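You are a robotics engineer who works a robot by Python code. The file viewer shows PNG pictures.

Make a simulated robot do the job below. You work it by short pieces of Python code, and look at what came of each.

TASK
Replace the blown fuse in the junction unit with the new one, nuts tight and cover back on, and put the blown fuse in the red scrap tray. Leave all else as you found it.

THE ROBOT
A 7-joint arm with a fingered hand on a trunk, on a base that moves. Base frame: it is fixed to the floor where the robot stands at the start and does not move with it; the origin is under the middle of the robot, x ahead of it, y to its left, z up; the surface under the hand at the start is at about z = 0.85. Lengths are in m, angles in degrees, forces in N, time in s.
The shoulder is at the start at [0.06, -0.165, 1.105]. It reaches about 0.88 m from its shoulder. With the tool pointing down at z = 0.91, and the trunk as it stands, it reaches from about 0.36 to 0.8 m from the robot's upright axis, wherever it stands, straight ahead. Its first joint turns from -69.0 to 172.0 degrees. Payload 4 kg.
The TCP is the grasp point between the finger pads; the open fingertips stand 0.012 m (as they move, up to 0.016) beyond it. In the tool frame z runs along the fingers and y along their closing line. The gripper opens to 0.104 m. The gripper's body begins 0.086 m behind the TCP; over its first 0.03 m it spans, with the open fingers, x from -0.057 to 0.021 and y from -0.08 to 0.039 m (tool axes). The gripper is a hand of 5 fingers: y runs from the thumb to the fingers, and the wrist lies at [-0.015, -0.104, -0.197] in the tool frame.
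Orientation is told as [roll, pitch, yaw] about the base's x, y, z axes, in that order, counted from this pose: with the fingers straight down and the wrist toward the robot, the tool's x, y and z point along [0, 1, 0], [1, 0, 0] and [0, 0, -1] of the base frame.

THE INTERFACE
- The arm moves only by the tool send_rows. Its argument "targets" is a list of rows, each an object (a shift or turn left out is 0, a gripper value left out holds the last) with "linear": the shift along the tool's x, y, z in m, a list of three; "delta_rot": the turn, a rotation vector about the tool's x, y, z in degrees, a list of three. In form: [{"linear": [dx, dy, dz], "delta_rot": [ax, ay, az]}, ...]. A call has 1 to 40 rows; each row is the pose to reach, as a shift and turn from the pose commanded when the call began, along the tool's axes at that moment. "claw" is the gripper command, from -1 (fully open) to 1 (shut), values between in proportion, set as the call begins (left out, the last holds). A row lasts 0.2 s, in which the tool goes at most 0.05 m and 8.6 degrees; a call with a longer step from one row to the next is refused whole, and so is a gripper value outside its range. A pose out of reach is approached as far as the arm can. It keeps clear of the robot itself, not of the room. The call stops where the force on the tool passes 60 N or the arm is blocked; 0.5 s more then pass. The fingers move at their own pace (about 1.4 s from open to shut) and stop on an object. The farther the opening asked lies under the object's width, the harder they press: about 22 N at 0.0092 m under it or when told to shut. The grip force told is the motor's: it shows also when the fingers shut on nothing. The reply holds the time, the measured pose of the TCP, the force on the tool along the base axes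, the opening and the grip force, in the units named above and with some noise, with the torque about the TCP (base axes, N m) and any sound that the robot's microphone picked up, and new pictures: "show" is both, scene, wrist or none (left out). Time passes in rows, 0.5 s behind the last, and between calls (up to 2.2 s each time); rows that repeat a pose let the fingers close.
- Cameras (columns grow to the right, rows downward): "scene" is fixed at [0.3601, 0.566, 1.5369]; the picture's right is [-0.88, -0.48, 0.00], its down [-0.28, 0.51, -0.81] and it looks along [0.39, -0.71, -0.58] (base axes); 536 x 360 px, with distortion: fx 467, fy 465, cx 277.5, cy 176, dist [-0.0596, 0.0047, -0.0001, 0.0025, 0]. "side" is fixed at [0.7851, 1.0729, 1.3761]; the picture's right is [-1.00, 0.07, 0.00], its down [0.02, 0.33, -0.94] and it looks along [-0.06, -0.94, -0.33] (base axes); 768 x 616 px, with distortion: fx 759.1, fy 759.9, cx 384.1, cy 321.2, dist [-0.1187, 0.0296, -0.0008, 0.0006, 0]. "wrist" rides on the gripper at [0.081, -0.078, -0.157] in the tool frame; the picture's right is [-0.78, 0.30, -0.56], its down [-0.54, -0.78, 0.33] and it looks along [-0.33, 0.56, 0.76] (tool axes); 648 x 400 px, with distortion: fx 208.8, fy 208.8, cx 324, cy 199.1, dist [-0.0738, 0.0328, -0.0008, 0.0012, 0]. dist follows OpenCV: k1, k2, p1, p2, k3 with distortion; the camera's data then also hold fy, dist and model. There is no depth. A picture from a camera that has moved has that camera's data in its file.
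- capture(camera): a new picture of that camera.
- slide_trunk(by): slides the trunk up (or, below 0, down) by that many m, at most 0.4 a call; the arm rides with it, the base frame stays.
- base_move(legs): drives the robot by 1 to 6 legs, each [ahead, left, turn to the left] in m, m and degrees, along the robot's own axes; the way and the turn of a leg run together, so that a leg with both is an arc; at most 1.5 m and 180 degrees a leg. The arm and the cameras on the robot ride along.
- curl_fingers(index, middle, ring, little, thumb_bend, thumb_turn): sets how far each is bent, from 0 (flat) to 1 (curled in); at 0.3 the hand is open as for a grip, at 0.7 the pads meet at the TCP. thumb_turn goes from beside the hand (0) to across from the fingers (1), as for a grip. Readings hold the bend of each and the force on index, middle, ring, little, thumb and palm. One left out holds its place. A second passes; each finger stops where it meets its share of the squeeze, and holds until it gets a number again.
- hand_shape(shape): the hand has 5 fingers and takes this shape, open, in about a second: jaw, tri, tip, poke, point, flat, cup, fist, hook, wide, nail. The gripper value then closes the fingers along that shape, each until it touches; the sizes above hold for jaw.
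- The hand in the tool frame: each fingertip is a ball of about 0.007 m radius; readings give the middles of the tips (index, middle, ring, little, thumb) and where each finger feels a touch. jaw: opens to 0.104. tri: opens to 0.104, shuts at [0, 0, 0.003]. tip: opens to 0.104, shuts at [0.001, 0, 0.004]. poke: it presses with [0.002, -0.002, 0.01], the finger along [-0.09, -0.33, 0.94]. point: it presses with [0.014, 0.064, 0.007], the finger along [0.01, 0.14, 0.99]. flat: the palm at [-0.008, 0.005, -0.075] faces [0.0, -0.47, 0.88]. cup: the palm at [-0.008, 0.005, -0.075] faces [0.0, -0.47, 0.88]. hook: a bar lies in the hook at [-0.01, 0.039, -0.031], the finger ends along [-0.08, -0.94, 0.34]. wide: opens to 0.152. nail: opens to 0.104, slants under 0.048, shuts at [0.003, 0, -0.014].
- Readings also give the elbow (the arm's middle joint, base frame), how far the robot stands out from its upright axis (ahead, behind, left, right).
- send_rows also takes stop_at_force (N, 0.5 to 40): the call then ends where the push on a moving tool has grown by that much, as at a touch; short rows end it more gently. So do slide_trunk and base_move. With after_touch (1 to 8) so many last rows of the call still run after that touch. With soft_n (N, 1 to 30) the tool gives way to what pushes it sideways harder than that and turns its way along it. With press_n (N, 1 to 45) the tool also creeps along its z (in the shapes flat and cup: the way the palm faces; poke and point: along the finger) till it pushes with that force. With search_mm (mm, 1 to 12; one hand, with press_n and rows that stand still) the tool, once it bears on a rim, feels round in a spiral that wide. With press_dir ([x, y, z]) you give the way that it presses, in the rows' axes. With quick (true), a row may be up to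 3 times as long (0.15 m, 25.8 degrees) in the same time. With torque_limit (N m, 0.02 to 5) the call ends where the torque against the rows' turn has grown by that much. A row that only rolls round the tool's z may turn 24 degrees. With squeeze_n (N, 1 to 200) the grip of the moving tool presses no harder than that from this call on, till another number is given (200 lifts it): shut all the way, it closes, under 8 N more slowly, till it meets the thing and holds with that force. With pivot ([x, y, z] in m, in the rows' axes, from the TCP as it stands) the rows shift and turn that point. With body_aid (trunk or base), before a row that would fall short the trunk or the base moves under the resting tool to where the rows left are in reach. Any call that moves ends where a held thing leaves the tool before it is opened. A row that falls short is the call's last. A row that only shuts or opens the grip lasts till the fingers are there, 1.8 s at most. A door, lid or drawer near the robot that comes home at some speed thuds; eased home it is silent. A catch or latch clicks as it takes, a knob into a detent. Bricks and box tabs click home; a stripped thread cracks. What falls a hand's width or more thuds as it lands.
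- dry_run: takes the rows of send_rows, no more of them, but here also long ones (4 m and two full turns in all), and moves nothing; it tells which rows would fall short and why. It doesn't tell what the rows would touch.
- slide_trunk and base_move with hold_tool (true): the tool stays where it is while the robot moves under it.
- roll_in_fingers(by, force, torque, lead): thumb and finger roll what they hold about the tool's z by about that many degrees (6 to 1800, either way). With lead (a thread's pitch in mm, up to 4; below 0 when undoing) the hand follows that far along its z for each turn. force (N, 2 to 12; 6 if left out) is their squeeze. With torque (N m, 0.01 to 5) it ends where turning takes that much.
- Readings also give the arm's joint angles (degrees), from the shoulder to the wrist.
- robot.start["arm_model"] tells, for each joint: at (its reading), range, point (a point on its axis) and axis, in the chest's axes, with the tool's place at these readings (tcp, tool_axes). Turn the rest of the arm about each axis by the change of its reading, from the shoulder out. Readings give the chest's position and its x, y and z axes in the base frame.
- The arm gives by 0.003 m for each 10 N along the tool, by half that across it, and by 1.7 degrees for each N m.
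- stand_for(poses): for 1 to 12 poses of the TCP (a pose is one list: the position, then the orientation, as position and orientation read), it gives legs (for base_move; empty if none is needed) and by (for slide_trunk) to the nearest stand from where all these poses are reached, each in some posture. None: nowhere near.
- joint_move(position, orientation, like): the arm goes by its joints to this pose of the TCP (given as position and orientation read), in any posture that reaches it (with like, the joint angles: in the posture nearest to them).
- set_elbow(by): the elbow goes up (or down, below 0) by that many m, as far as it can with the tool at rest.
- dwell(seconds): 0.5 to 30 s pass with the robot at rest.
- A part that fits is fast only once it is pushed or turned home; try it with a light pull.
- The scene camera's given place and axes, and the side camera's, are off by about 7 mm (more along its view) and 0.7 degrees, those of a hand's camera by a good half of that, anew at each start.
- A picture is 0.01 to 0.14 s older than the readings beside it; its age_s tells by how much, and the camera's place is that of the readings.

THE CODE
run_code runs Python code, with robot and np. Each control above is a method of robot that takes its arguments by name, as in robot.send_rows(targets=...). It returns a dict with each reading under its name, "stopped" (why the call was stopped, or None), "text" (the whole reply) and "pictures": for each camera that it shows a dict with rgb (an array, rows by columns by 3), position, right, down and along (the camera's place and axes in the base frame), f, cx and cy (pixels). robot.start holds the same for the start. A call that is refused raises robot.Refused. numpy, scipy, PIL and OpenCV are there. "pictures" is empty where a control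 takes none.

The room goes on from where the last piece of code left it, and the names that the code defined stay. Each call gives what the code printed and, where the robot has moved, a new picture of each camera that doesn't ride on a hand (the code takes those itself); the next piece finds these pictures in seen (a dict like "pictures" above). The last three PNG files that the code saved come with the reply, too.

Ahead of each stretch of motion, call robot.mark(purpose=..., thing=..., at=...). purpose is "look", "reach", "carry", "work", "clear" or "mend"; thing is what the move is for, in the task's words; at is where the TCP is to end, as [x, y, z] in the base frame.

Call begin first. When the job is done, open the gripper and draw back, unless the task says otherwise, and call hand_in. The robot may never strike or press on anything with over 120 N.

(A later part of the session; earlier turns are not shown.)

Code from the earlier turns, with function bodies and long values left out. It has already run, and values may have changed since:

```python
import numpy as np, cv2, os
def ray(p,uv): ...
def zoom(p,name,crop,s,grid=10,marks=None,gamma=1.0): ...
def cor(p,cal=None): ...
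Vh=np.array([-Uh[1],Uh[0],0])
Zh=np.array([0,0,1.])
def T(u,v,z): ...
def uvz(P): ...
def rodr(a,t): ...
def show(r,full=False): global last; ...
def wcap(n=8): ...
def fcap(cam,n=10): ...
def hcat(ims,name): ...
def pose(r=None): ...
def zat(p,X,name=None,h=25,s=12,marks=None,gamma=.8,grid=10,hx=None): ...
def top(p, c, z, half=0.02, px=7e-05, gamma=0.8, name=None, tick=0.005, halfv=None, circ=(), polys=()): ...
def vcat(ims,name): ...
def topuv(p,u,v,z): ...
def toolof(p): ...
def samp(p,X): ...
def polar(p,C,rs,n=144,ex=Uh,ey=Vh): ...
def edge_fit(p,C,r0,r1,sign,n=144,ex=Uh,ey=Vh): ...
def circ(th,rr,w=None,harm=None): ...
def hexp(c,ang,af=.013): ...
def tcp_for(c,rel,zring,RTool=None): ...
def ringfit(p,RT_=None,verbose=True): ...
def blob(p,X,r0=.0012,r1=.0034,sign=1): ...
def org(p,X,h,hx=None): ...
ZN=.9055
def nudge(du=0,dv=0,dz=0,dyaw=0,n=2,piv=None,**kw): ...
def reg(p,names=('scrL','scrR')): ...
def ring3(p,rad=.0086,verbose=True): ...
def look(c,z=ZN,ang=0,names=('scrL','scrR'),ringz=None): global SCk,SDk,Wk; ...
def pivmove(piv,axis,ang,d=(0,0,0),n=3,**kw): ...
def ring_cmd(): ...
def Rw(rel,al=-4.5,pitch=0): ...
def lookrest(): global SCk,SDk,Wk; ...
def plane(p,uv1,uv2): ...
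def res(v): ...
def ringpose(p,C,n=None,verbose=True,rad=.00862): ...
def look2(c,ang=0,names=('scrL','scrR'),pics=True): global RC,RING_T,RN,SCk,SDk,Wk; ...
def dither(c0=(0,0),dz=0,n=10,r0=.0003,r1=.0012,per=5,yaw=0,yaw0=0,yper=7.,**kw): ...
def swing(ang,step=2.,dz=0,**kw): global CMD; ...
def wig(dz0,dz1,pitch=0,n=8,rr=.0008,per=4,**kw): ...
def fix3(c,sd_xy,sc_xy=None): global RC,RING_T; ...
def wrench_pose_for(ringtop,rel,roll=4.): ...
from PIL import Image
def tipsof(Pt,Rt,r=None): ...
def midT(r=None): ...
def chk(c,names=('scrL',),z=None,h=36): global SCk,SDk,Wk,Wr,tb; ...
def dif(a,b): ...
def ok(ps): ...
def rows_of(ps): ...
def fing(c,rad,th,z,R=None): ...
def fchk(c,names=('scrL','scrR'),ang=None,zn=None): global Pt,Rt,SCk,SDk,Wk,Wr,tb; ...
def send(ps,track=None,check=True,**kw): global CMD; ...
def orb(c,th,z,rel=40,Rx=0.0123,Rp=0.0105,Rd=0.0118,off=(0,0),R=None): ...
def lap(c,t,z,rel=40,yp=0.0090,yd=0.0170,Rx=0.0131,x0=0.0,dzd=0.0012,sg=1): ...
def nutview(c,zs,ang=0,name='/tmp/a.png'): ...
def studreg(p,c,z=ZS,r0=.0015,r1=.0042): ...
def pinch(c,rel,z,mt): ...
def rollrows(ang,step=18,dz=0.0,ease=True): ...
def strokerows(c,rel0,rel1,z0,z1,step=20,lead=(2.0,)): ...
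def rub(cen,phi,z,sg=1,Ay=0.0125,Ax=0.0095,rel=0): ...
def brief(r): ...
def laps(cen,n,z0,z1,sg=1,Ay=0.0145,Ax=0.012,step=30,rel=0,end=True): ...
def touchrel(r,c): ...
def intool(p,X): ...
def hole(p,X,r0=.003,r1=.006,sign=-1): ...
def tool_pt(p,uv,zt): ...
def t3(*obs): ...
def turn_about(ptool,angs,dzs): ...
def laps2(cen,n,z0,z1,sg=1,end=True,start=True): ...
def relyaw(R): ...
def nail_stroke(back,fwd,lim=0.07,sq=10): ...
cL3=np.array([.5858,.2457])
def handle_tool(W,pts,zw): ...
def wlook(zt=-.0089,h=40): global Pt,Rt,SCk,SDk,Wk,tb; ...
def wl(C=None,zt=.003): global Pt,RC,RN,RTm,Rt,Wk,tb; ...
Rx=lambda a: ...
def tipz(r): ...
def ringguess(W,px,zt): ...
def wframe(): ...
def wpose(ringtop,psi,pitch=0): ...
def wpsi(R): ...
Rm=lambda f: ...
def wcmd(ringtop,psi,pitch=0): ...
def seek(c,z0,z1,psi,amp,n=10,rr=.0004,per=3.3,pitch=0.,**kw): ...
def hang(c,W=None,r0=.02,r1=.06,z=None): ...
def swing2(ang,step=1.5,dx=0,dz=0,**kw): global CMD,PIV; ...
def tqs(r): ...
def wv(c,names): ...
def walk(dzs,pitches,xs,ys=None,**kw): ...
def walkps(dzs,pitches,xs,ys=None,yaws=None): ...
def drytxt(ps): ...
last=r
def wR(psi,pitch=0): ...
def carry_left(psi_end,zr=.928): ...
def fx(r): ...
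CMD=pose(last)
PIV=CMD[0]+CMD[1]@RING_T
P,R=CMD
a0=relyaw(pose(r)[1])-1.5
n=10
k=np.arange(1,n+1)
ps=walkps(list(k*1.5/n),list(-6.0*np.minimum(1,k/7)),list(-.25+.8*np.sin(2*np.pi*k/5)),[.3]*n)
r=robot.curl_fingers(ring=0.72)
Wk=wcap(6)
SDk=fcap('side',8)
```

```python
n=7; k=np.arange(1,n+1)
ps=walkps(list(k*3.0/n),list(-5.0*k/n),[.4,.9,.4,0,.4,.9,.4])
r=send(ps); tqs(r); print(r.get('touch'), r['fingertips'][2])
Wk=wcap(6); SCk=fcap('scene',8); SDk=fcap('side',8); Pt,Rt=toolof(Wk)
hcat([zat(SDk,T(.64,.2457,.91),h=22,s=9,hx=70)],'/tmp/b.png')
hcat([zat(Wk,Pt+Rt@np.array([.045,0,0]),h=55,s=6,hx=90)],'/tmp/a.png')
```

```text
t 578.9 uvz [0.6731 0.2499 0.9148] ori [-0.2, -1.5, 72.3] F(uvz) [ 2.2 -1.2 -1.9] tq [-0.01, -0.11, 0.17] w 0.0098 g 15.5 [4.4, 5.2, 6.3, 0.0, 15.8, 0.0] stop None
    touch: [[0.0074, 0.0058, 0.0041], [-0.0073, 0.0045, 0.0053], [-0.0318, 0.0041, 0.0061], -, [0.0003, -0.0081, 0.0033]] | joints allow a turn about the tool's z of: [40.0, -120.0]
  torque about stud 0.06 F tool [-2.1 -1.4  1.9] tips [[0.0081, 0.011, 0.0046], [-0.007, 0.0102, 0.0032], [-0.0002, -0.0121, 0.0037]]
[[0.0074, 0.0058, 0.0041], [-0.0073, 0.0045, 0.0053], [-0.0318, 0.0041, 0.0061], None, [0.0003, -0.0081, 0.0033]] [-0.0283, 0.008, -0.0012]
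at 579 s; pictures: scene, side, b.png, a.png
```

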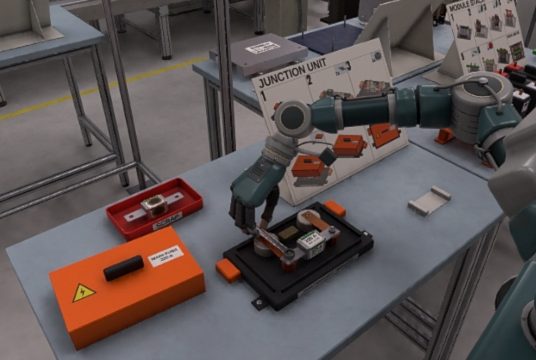

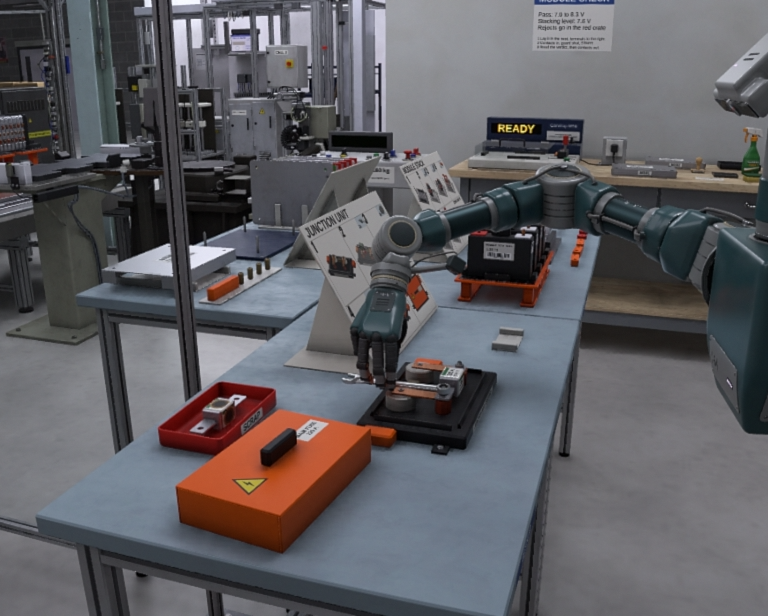

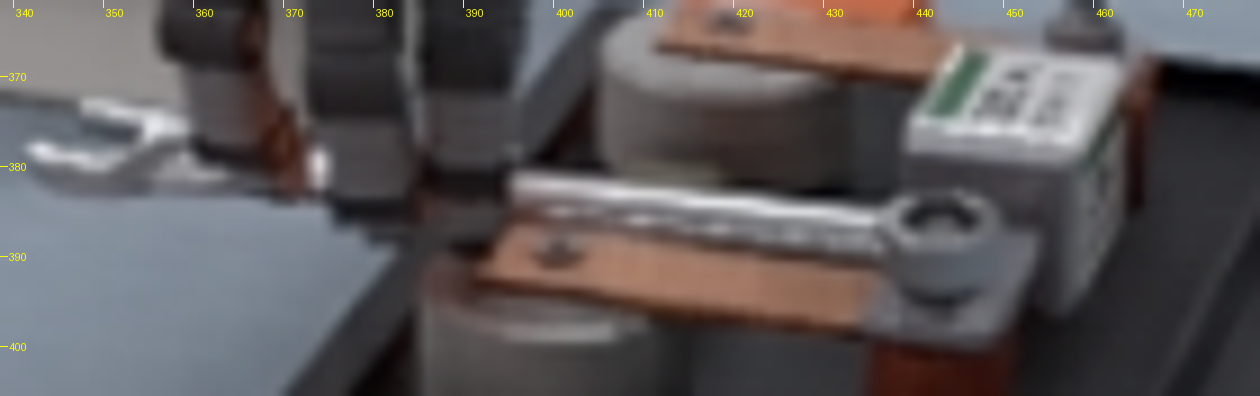

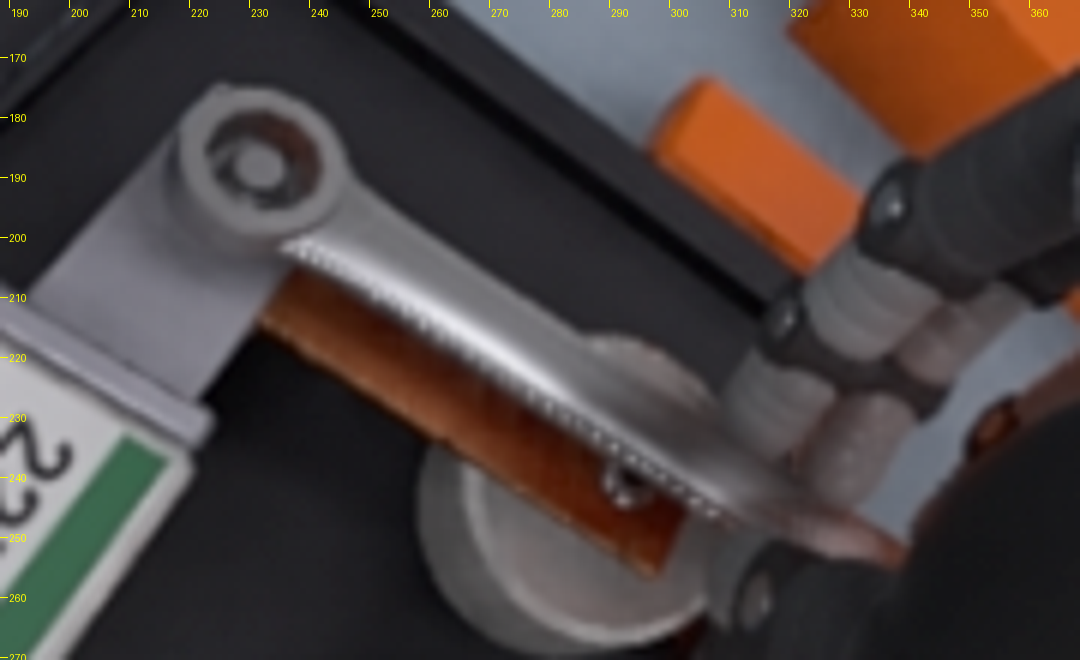

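```python
ps=walkps([0,0,.3,.6,1],[0]*5,[-.3,-.6,-.9,-1.1,-.7],None,[1.2,2.5,3.7,4.5,4.5])
r=send(ps); tqs(r); print(r.get('touch'), r['fingertips'][2])
Wk=wcap(6); SCk=fcap('scene',8); SDk=fcap('side',8); Pt,Rt=toolof(Wk)
hcat([zat(SDk,T(.64,.2457,.91),h=22,s=9,hx=70)],'/tmp/b.png')
hcat([zat(Wk,Pt+Rt@np.array([.045,0,0]),h=55,s=6,hx=90)],'/tmp/a.png')
```

```text
t 580.1 uvz [0.6736 0.2495 0.9152] ori [-0.2, -1.8, 76.5] F(uvz) [-1.   1.1 -1.2] tq [0.01, 0.01, 0.06] w 0.0101 g 15.0 [5.9, 5.4, 4.5, 0.0, 14.5, 0.0] stop None
    touch: [[0.0082, 0.0064, 0.0039], [-0.0075, 0.0048, 0.0042], [-0.0297, 0.0029, 0.0046], -, [0.0002, -0.0081, 0.003]] | joints allow a turn about the tool's z of: [50.0, -120.0]
  torque about stud 0.16 F tool [0.8 1.2 1.2] tips [[0.0081, 0.011, 0.0046], [-0.007, 0.0102, 0.0032], [0.0009, -0.0139, 0.0031]]
[[0.0082, 0.0064, 0.0039], [-0.0075, 0.0048, 0.0042], [-0.0297, 0.0029, 0.0046], None, [0.0002, -0.0081, 0.003]] [-0.0276, 0.0061, -0.0022]
at 580 s; pictures: scene, side, b.png, a.png
```

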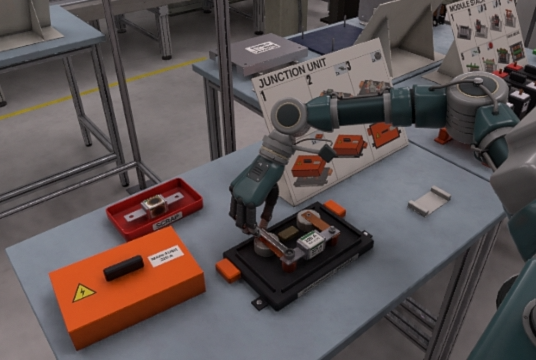

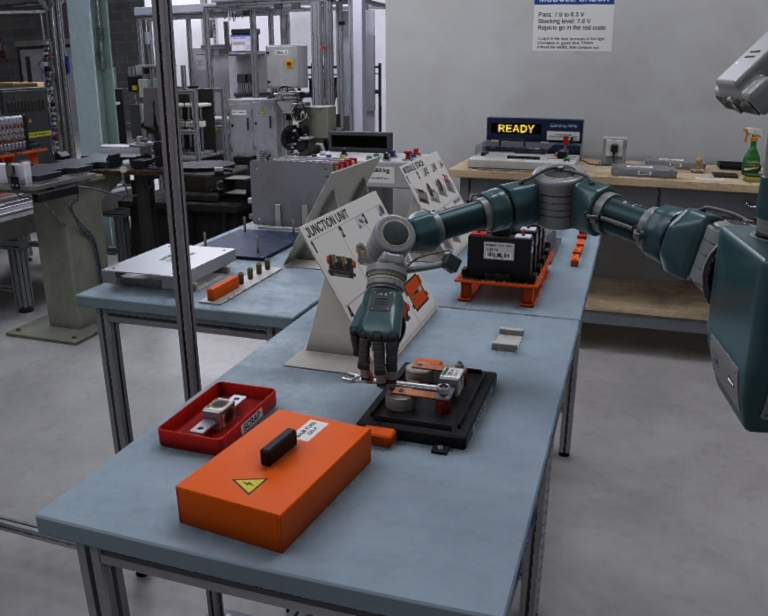

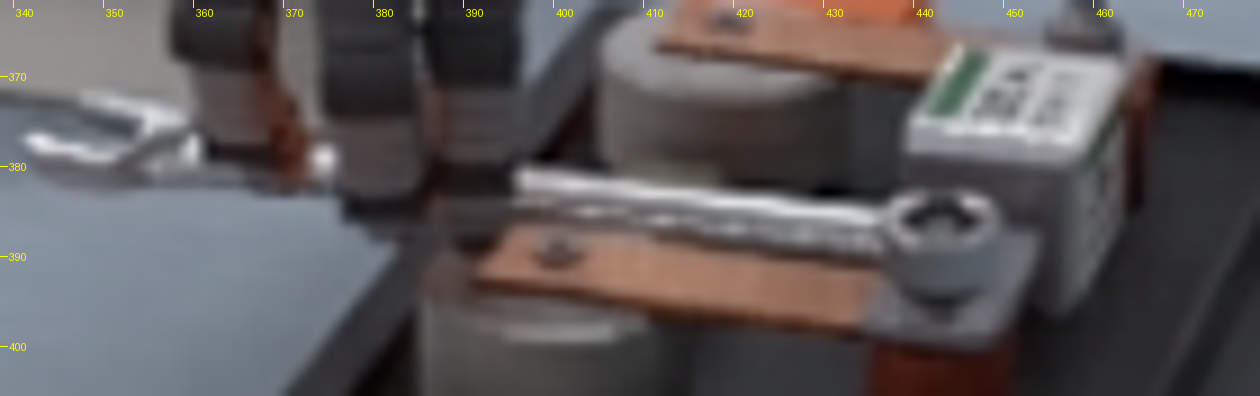

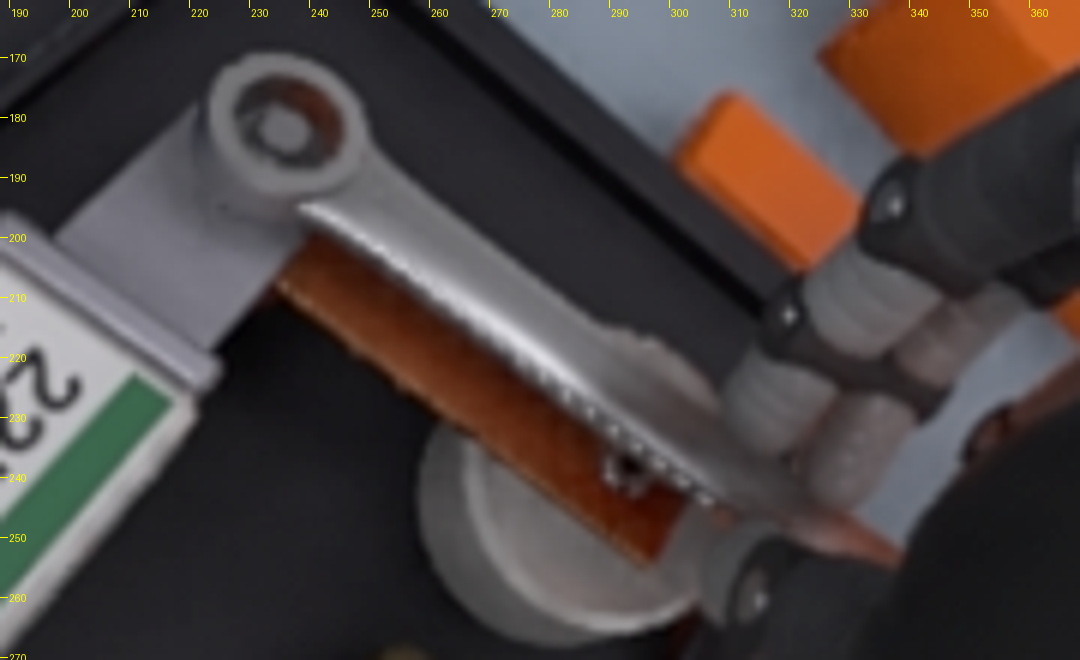

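```python
ps=walkps([0,0,.3,.6,1,1.4],[0,-.5,-1,-1.5,-2,-2.5],[.3,.3,.6,0,.3,.3],[-1.3,-2.5,-3.3,-4,-4.5,-4],None)
r=send(ps); tqs(r); print(r.get('touch'), r['fingertips'][2])
Wk=wcap(6); SCk=fcap('scene',8); SDk=fcap('side',8); Pt,Rt=toolof(Wk)
hcat([zat(SDk,T(.64,.2457,.91),h=22,s=9,hx=70)],'/tmp/b.png')
hcat([zat(Wk,Pt+Rt@np.array([.045,0,0]),h=55,s=6,hx=90)],'/tmp/a.png')
```

```text
t 581.7 uvz [0.6736 0.2534 0.9172] ori [2.5, -1.6, 76.4] F(uvz) [0.2 0.5 0. ] tq [-0.01, 0.01, -0.01] w 0.003 g 11.7 [5.1, 8.3, 0.1, 0.0, 9.9, 0.0] stop None
    touch: [[0.0102, 0.0067, 0.0093], [-0.0023, 0.0091, 0.0119], -, -, [-0.0004, -0.0025, 0.0038]] | joints allow a turn about the tool's z of: [50.0, -110.0]
  torque about stud 0.03 F tool [-0.3  0.5  0. ] tips [[0.0084, 0.0085, 0.0041], [-0.0056, 0.0126, 0.0046], [-0.0005, -0.0073, 0.0008]]
[[0.0102, 0.0067, 0.0093], [-0.0023, 0.0091, 0.0119], None, None, [-0.0004, -0.0025, 0.0038]] [-0.0264, 0.0001, -0.0047]
at 582 s; pictures: scene, side, b.png, a.png
```

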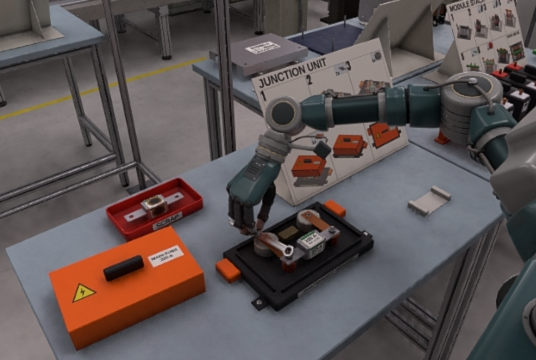

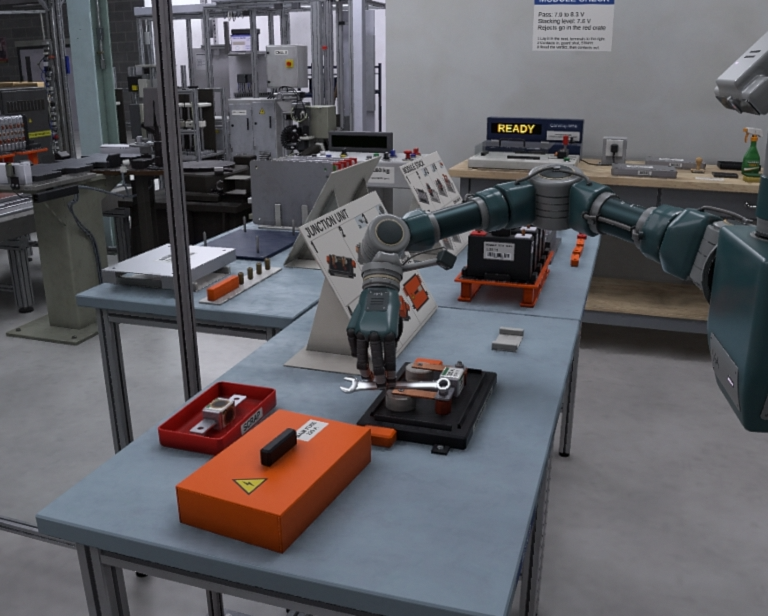

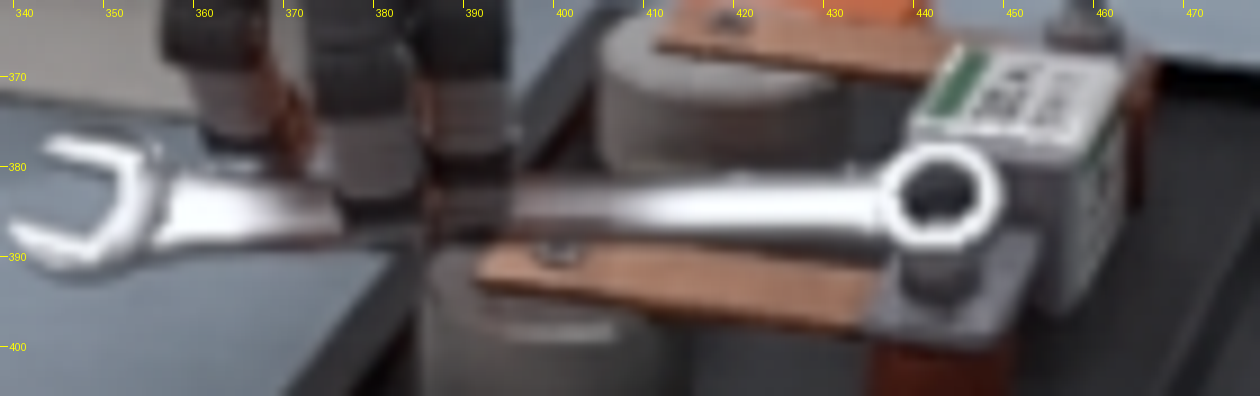

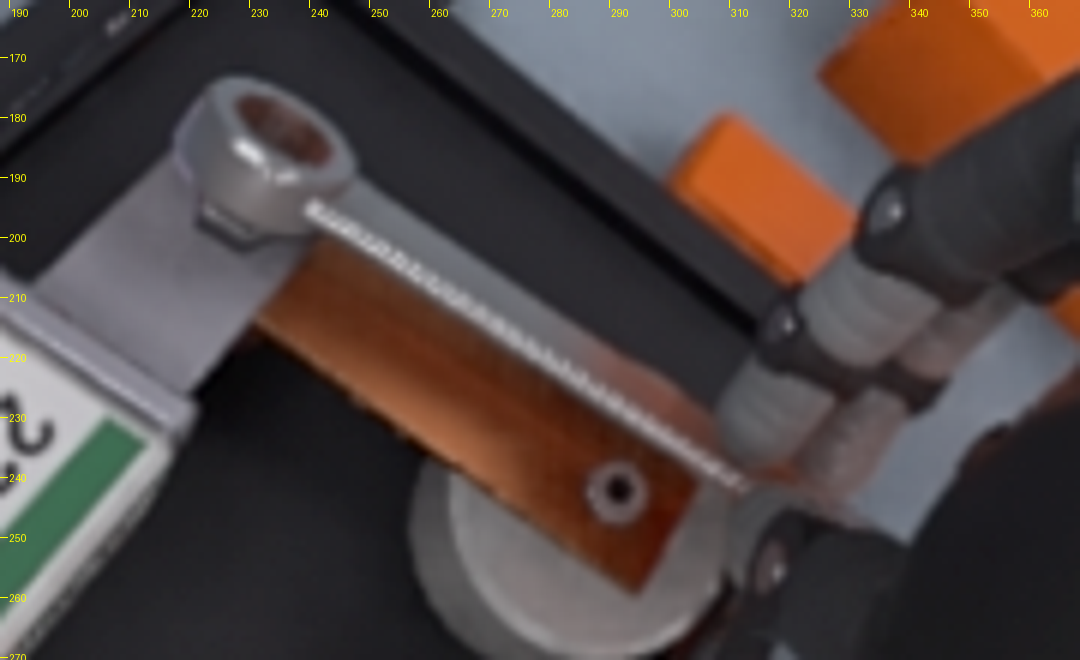

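```python
robot.mark(purpose='mend',thing='wrench',at=[float(x) for x in CMD[0]+T(-.001,-.009,-.003)])
ps=walkps([-.8,-1.8,-2.6,-3],[.4,.8,1.2,1.5],[.3,.8,1.2,1.5],[2.5,5.5,8,9],[-1.5,-3,-4.5,-5.5])
r=send(ps,stop_at_force=5); tqs(r); print(r.get('touch'), r['fingertips'])
Wk=wcap(4); SCk=fcap('scene',8); SDk=fcap('side',8); Pt,Rt=toolof(Wk)
hcat([zat(SDk,T(.64,.2457,.91),h=22,s=9,hx=70)],'/tmp/b.png')
hcat([zat(Wk,Pt+Rt@np.array([.045,0,0]),h=55,s=6,hx=90)],'/tmp/a.png')
```

```text
t 582.9 uvz [0.6739 0.2444 0.9144] ori [1.0, -2.0, 71.1] F(uvz) [-0.2 -0.2  0. ] tq [-0.01, 0.01, -0.04] w 0.0037 g 11.2 [4.5, 7.7, 0.0, 0.0, 10.2, 0.0] stop None
    touch: [[0.0114, 0.0083, 0.0088], [-0.0021, 0.0083, 0.0118], -, -, [0.0008, -0.0028, 0.0048]] | joints allow a turn about the tool's z of: [50.0, -120.0]
  torque about stud -0.06 F tool [ 0.3 -0.2 -0. ] tips [[0.0076, 0.0081, 0.0033], [-0.0059, 0.0114, 0.0041], [-0.0003, -0.0076, 0.0019]]
[[0.0114, 0.0083, 0.0088], [-0.0021, 0.0083, 0.0118], None, None, [0.0008, -0.0028, 0.0048]] [[0.0076, 0.0081, 0.0033], [-0.0059, 0.0114, 0.0041], [-0.0264, 0.0001, -0.0047], [-0.0379, -0.0055, -0.0712], [-0.0003, -0.0076, 0.0019]]
at 583 s; pictures: scene, side, b.png, a.png
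```

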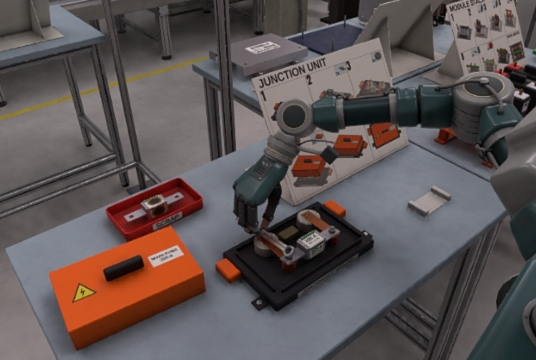

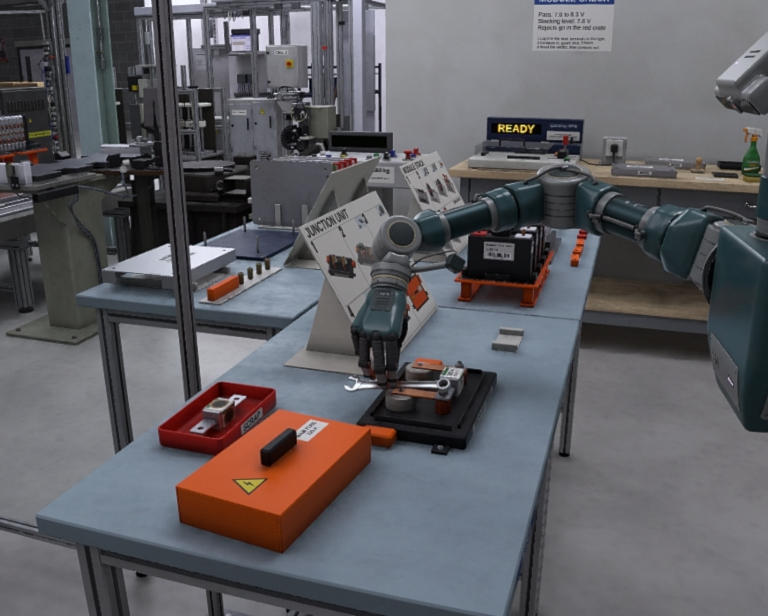

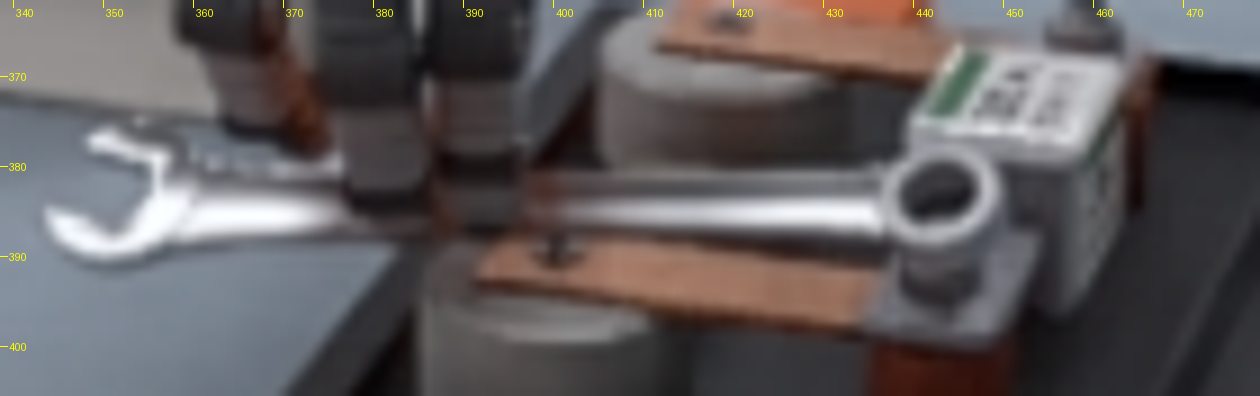

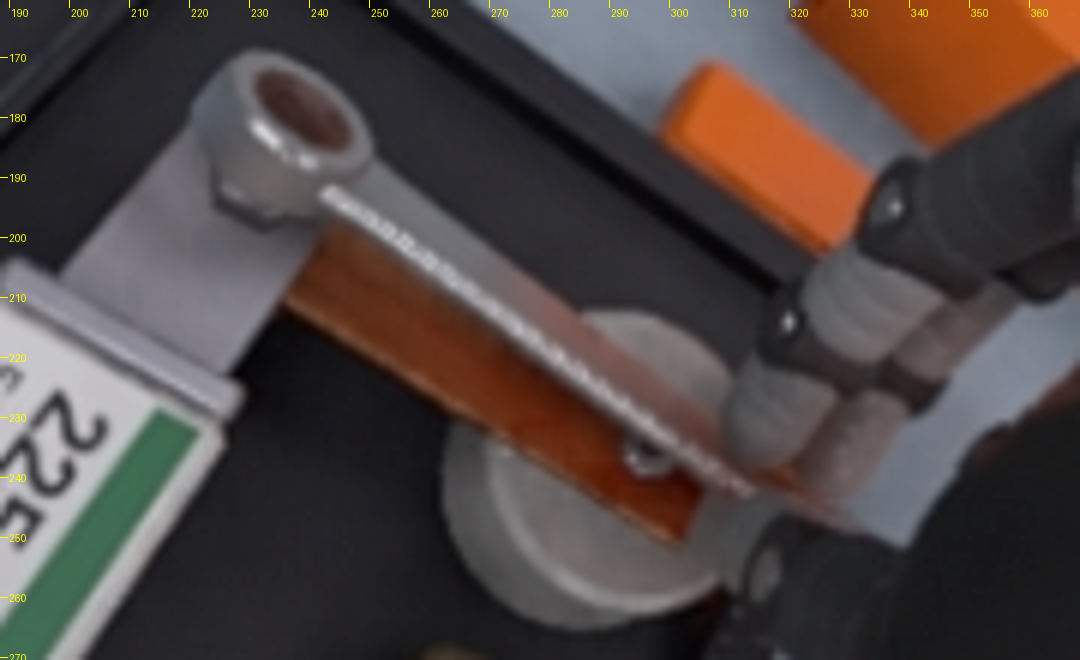

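```python
import inspect
W=wcap();S=fcap('scene');D_=fcap('side')
Image.fromarray(W['rgb']).resize((1296,800),Image.LANCZOS).save('w.png')
X=T(.64,.245,.91)
a=zat(S,X,h=45,hx=60,s=8);b=zat(D_,X,h=50,hx=80,s=7)
a.save('a.png');b.save('b.png')
print(uvz(CMD[0]),last.keys() if isinstance(last,dict) else type(last))
```

```text
[0.67384952 0.24370506 0.9143    ] dict_keys(['stopped', 'text', 'clock', 'position', 'orientation', 'wrist_force', 'torque', 'gripper_width', 'finger_force', 'shape', 'bend', 'finger forces', 'fingertips', 'touch', 'joint angles', 'elbow', "joints allow a turn about the tool's z of", 'trunk travel left (down, up)', 'robot x, y, heading', 'stands out', 'chest position', 'chest axes', 'pictures'])
at 583 s; pictures: w.png, a.png, b.png
```

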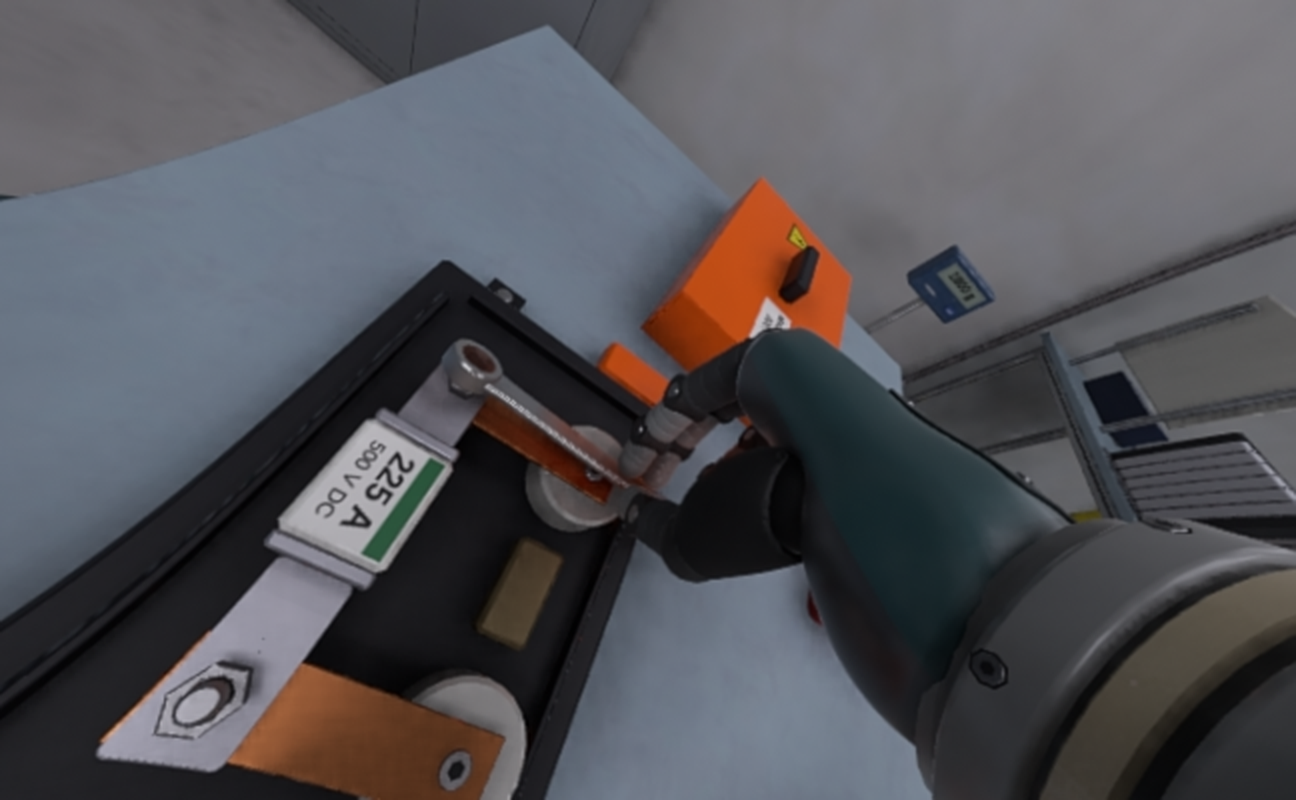

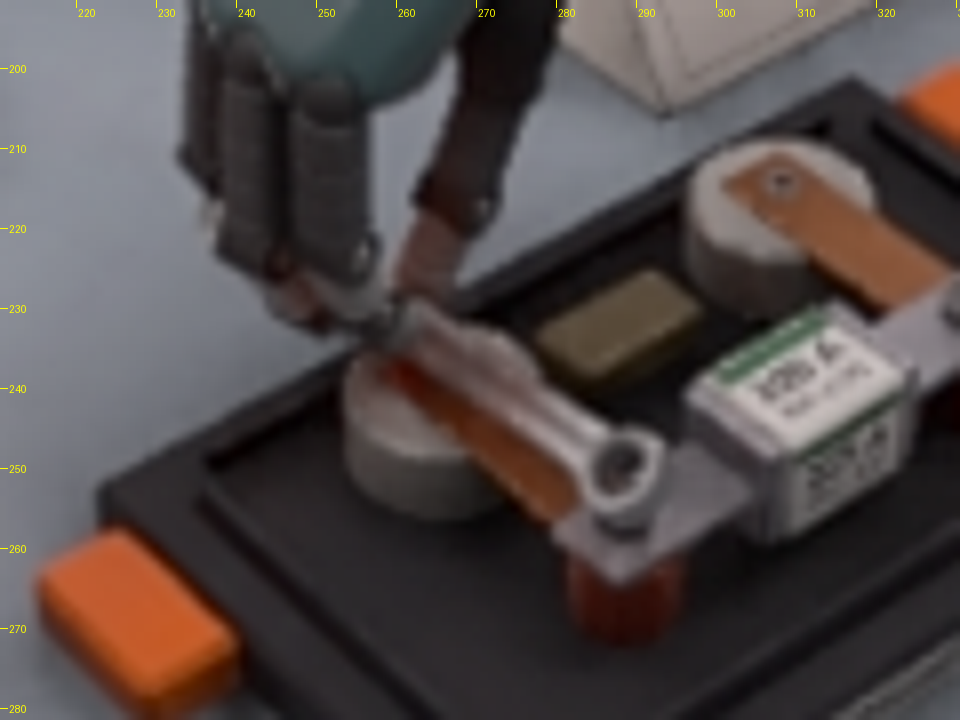

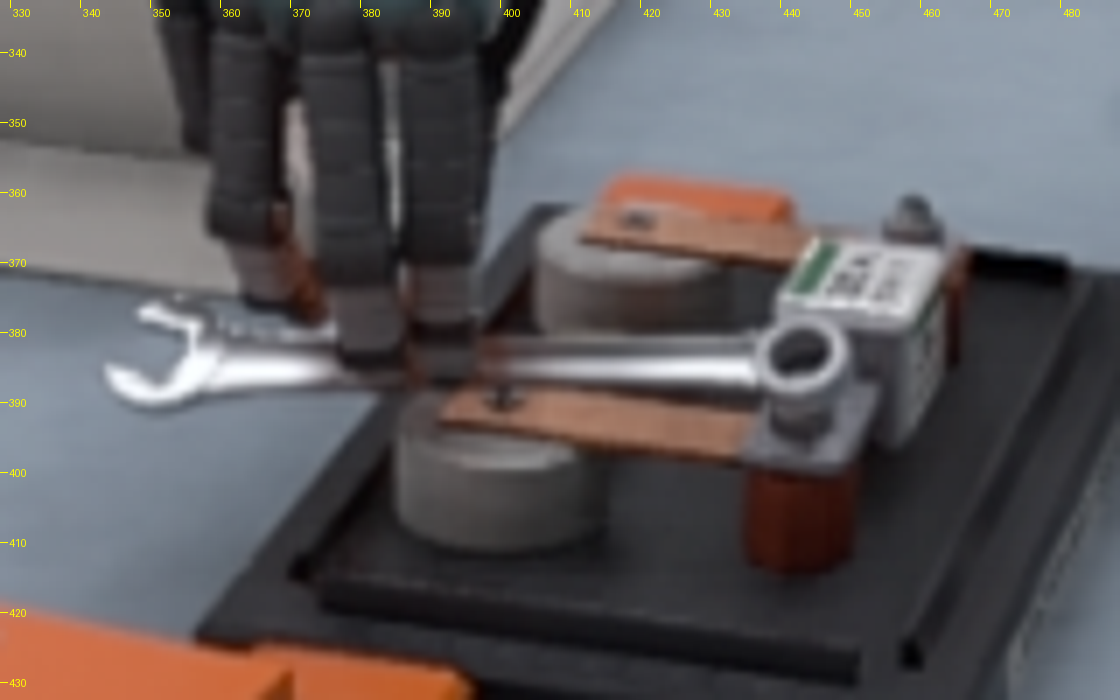

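```python
zoom(W,'w.png',(205,155,355,275),8,gamma=.7,grid=10)
zat(D_,T(.5858,.2457,.912),'a.png',h=18,hx=22,s=22,marks=np.array([T(.5858,.2457,.911),T(.5858,.2457,.9055),T(.5858,.2457,.899)]))
zat(S,T(.5858,.2457,.912),'b.png',h=14,hx=16,s=28,marks=np.array([T(.5858,.2457,.911),T(.5858,.2457,.9055),T(.5858,.2457,.899)]))
print(last['text'])
```

```text
clock: 582.9
position: [0.7166, -0.0196, 0.9144]
orientation: [1.0, -2.0, 71.1]
wrist_force: [-0.3, -0.1, 0.0]
torque: [-0.01, 0.01, -0.04]
gripper_width: 0.0037
finger_force: 11.2
shape: fingers
bend: [0.7, 0.66, 0.73, 1.0, 0.67, 1.0]
finger forces: [4.5, 7.7, 0.0, 0.0, 10.2, 0.0]
fingertips: [[0.0076, 0.0081, 0.0033], [-0.0059, 0.0114, 0.0041], [-0.0264, 0.0001, -0.0047], [-0.0379, -0.0055, -0.0712], [-0.0003, -0.0076, 0.0019]]
touch: [[0.0114, 0.0083, 0.0088], [-0.0021, 0.0083, 0.0118], -, -, [0.0008, -0.0028, 0.0048]]
joint angles: [103.4, 49.2, -112.1, 85.5, 135.2, -57.9, -63.7]
elbow: [0.391, -0.2184, 1.1674]
joints allow a turn about the tool's z of: [50.0, -120.0]
trunk travel left (down, up): [-0.616, 0.294]
robot x, y, heading: [0.2055, 0.2461, -12.9]
stands out: [0.626, 0.24, 0.24, 0.49]
chest position: [0.2039, 0.2426, 1.1199]
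chest axes: [[0.9749, -0.2225, -0.0029], [0.2225, 0.9749, 0.003], [0.0021, -0.0035, 1.0]]
at 583 s; pictures: w.png, a.png, b.png
```

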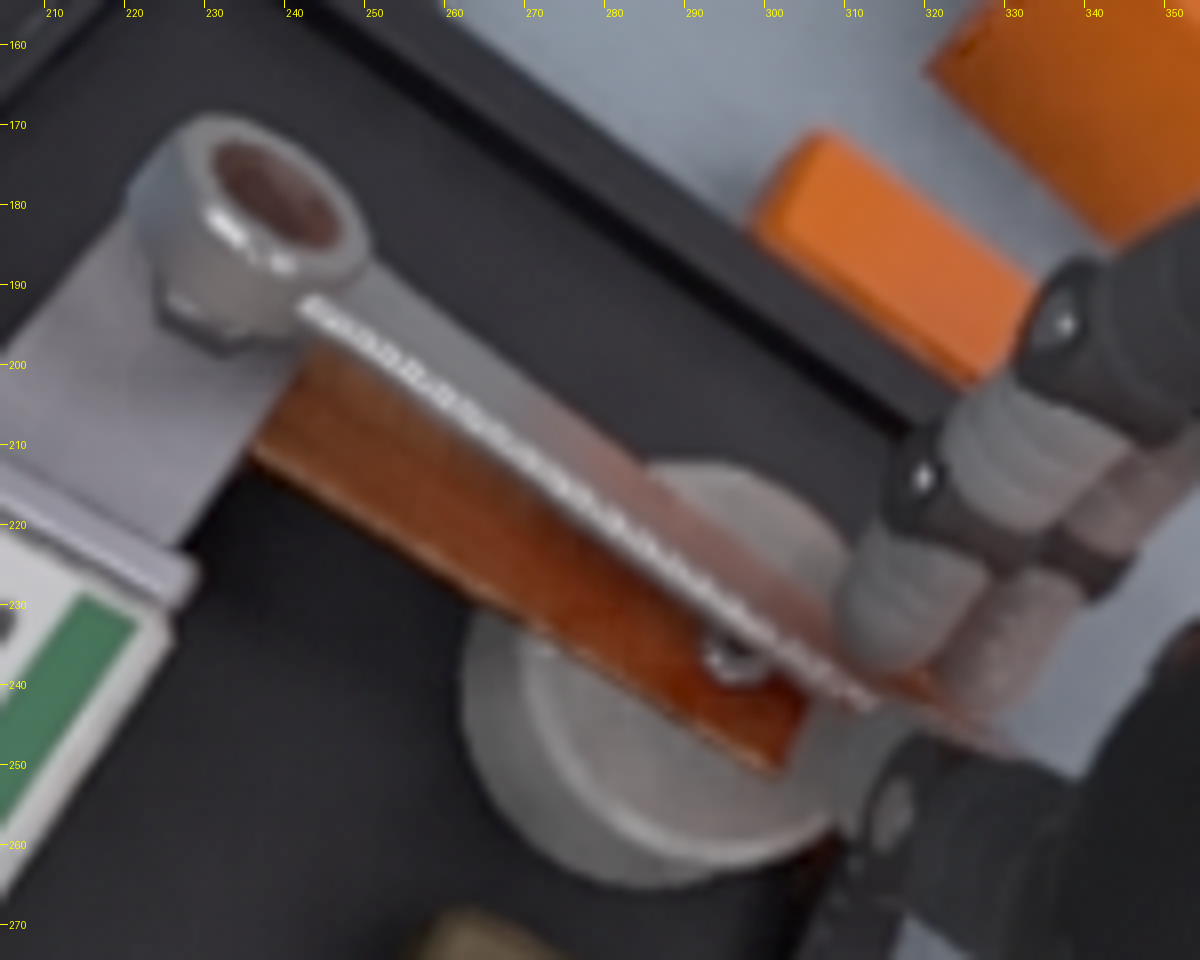

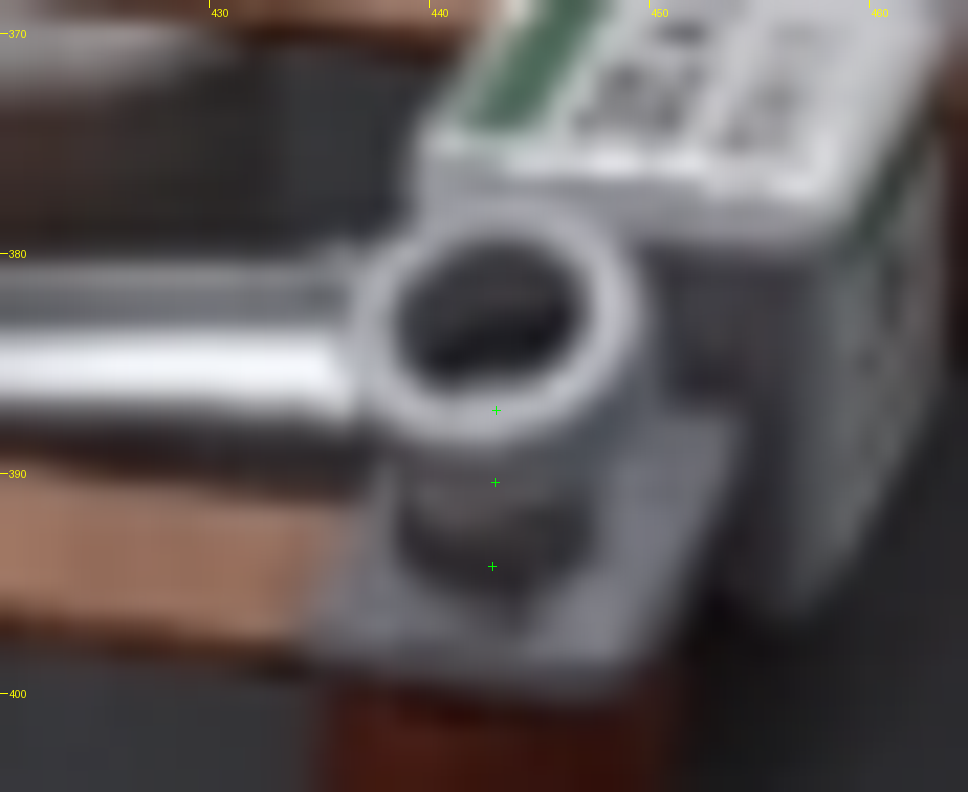

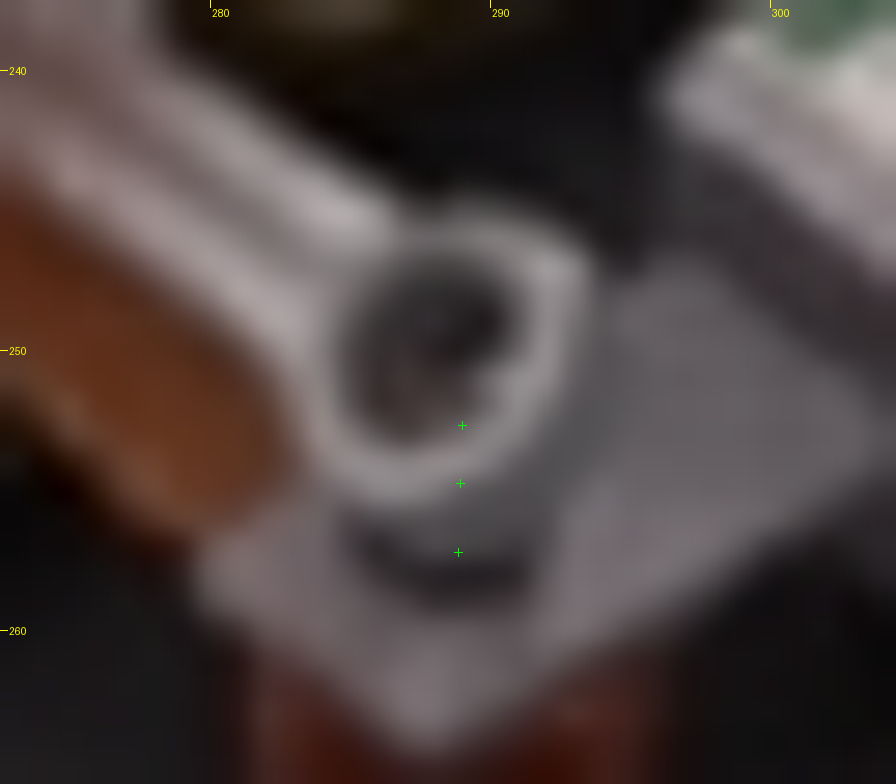

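```python
C=t3((W,(238.3,178.2)),(D_,(443.0,382.7)),(S,(288.0,249.8)))
print(uvz(C))
n=Zh*np.cos(.55)+Vh*np.sin(.55)
C2,n2=ringpose(W,C,n)
Pt,Rt=toolof(W)
print(uvz(Pt))
for t in last['fingertips']: print(uvz(Pt+Rt@np.array(t)))
for t in last['touch']:
    if not isinstance(t,str) and t is not None: print('touch',uvz(Pt+Rt@np.array(t)))
# handle line in the side view
def onV(p,uv,v):
    o,d=ray(cor(p),uv); s=(v-o@Vh)/(d@Vh); return uvz(o+d*s)
for uv in [(435,384),(410,384),(398,384),(372,384),(358,383),(346,386),(349,377)]: print(uv,onV(D_,uv,.2457))
```

```text
[0.58541788 0.24771452 0.91948088]
ring [0.5854 0.2469 0.9197] lean U,V deg [ 5.8 29.4] | tool [ 0.0867  0.0079 -0.003 ] [-6.3 30.7] rms 1.09
[0.67236787 0.24339697 0.91483823]
[0.66431508 0.25121649 0.91196285]
[0.67761852 0.25520536 0.91102084]
[0.6988228  0.2446465  0.91903764]
[0.71195124 0.23740781 0.98507631]
[0.67299927 0.23588873 0.91267315]
touch [0.66039725 0.25141151 0.90654597]
touch [0.67381642 0.25217963 0.90329239]
touch [0.6716067  0.24072245 0.90996098]
(435, 384) [0.59875038 0.2457     0.91463578]
(410, 384) [0.63896548 0.2457     0.90938265]
(398, 384) [0.65858688 0.2457     0.90680896]
(372, 384) [0.70185026 0.2457     0.90111027]
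(358, 383) [0.72556418 0.2457     0.89971673]
(346, 386) [0.74628023 0.2457     0.8917113 ]
(349, 377) [0.74077797 0.2457     0.90817724]
at 583 s; pictures: none, as the robot has not moved
```

```python
ps=walkps([0.3,0.6,0.6,0.4,0.0],[-1.8,-3.5,-3.7,-3.7,-3.5],[0,1.5,6.5,12,16])
robot.mark(purpose='mend',thing='wrench',at=[float(x) for x in ps[-1][0]])
r=send(ps,stop_at_force=4);brief(r)
print(r['touch'],r['finger forces'])
W=wcap();S=fcap('scene');D_=fcap('side')
zoom(W,'w.png',(205,155,355,275),8,gamma=.7,grid=10)
X=T(.64,.245,.91)
zat(S,X,'a.png',h=45,hx=60,s=8);zat(D_,X,'b.png',h=50,hx=80,s=7)
```

```text
t 584.3 uvz [0.6573 0.2437 0.9145] ori [4.7, -1.8, 71.0] F(uvz) [-0.6  0.5 -0.4] tq [0.0, 0.01, -0.02] w 0.0033 g 11.1 [3.7, 8.0, 0.0, 0.0, 10.3, 0.1] stop None
    touch: [[0.0108, 0.0072, 0.0081], [-0.0021, 0.0098, 0.0122], -, -, [0.0002, -0.0029, 0.0042]] | joints allow a turn about the tool's z of: [50.0, -120.0]
   tips [0.0076 0.0081 0.0033] [-0.0003 -0.0076  0.0019] w 0.0033
[[0.0108, 0.0072, 0.0081], [-0.0021, 0.0098, 0.0122], None, None, [0.0002, -0.0029, 0.0042]] [3.7, 8.0, 0.0, 0.0, 10.3, 0.1]
at 584 s; pictures: scene, side, w.png, a.png, b.png
```

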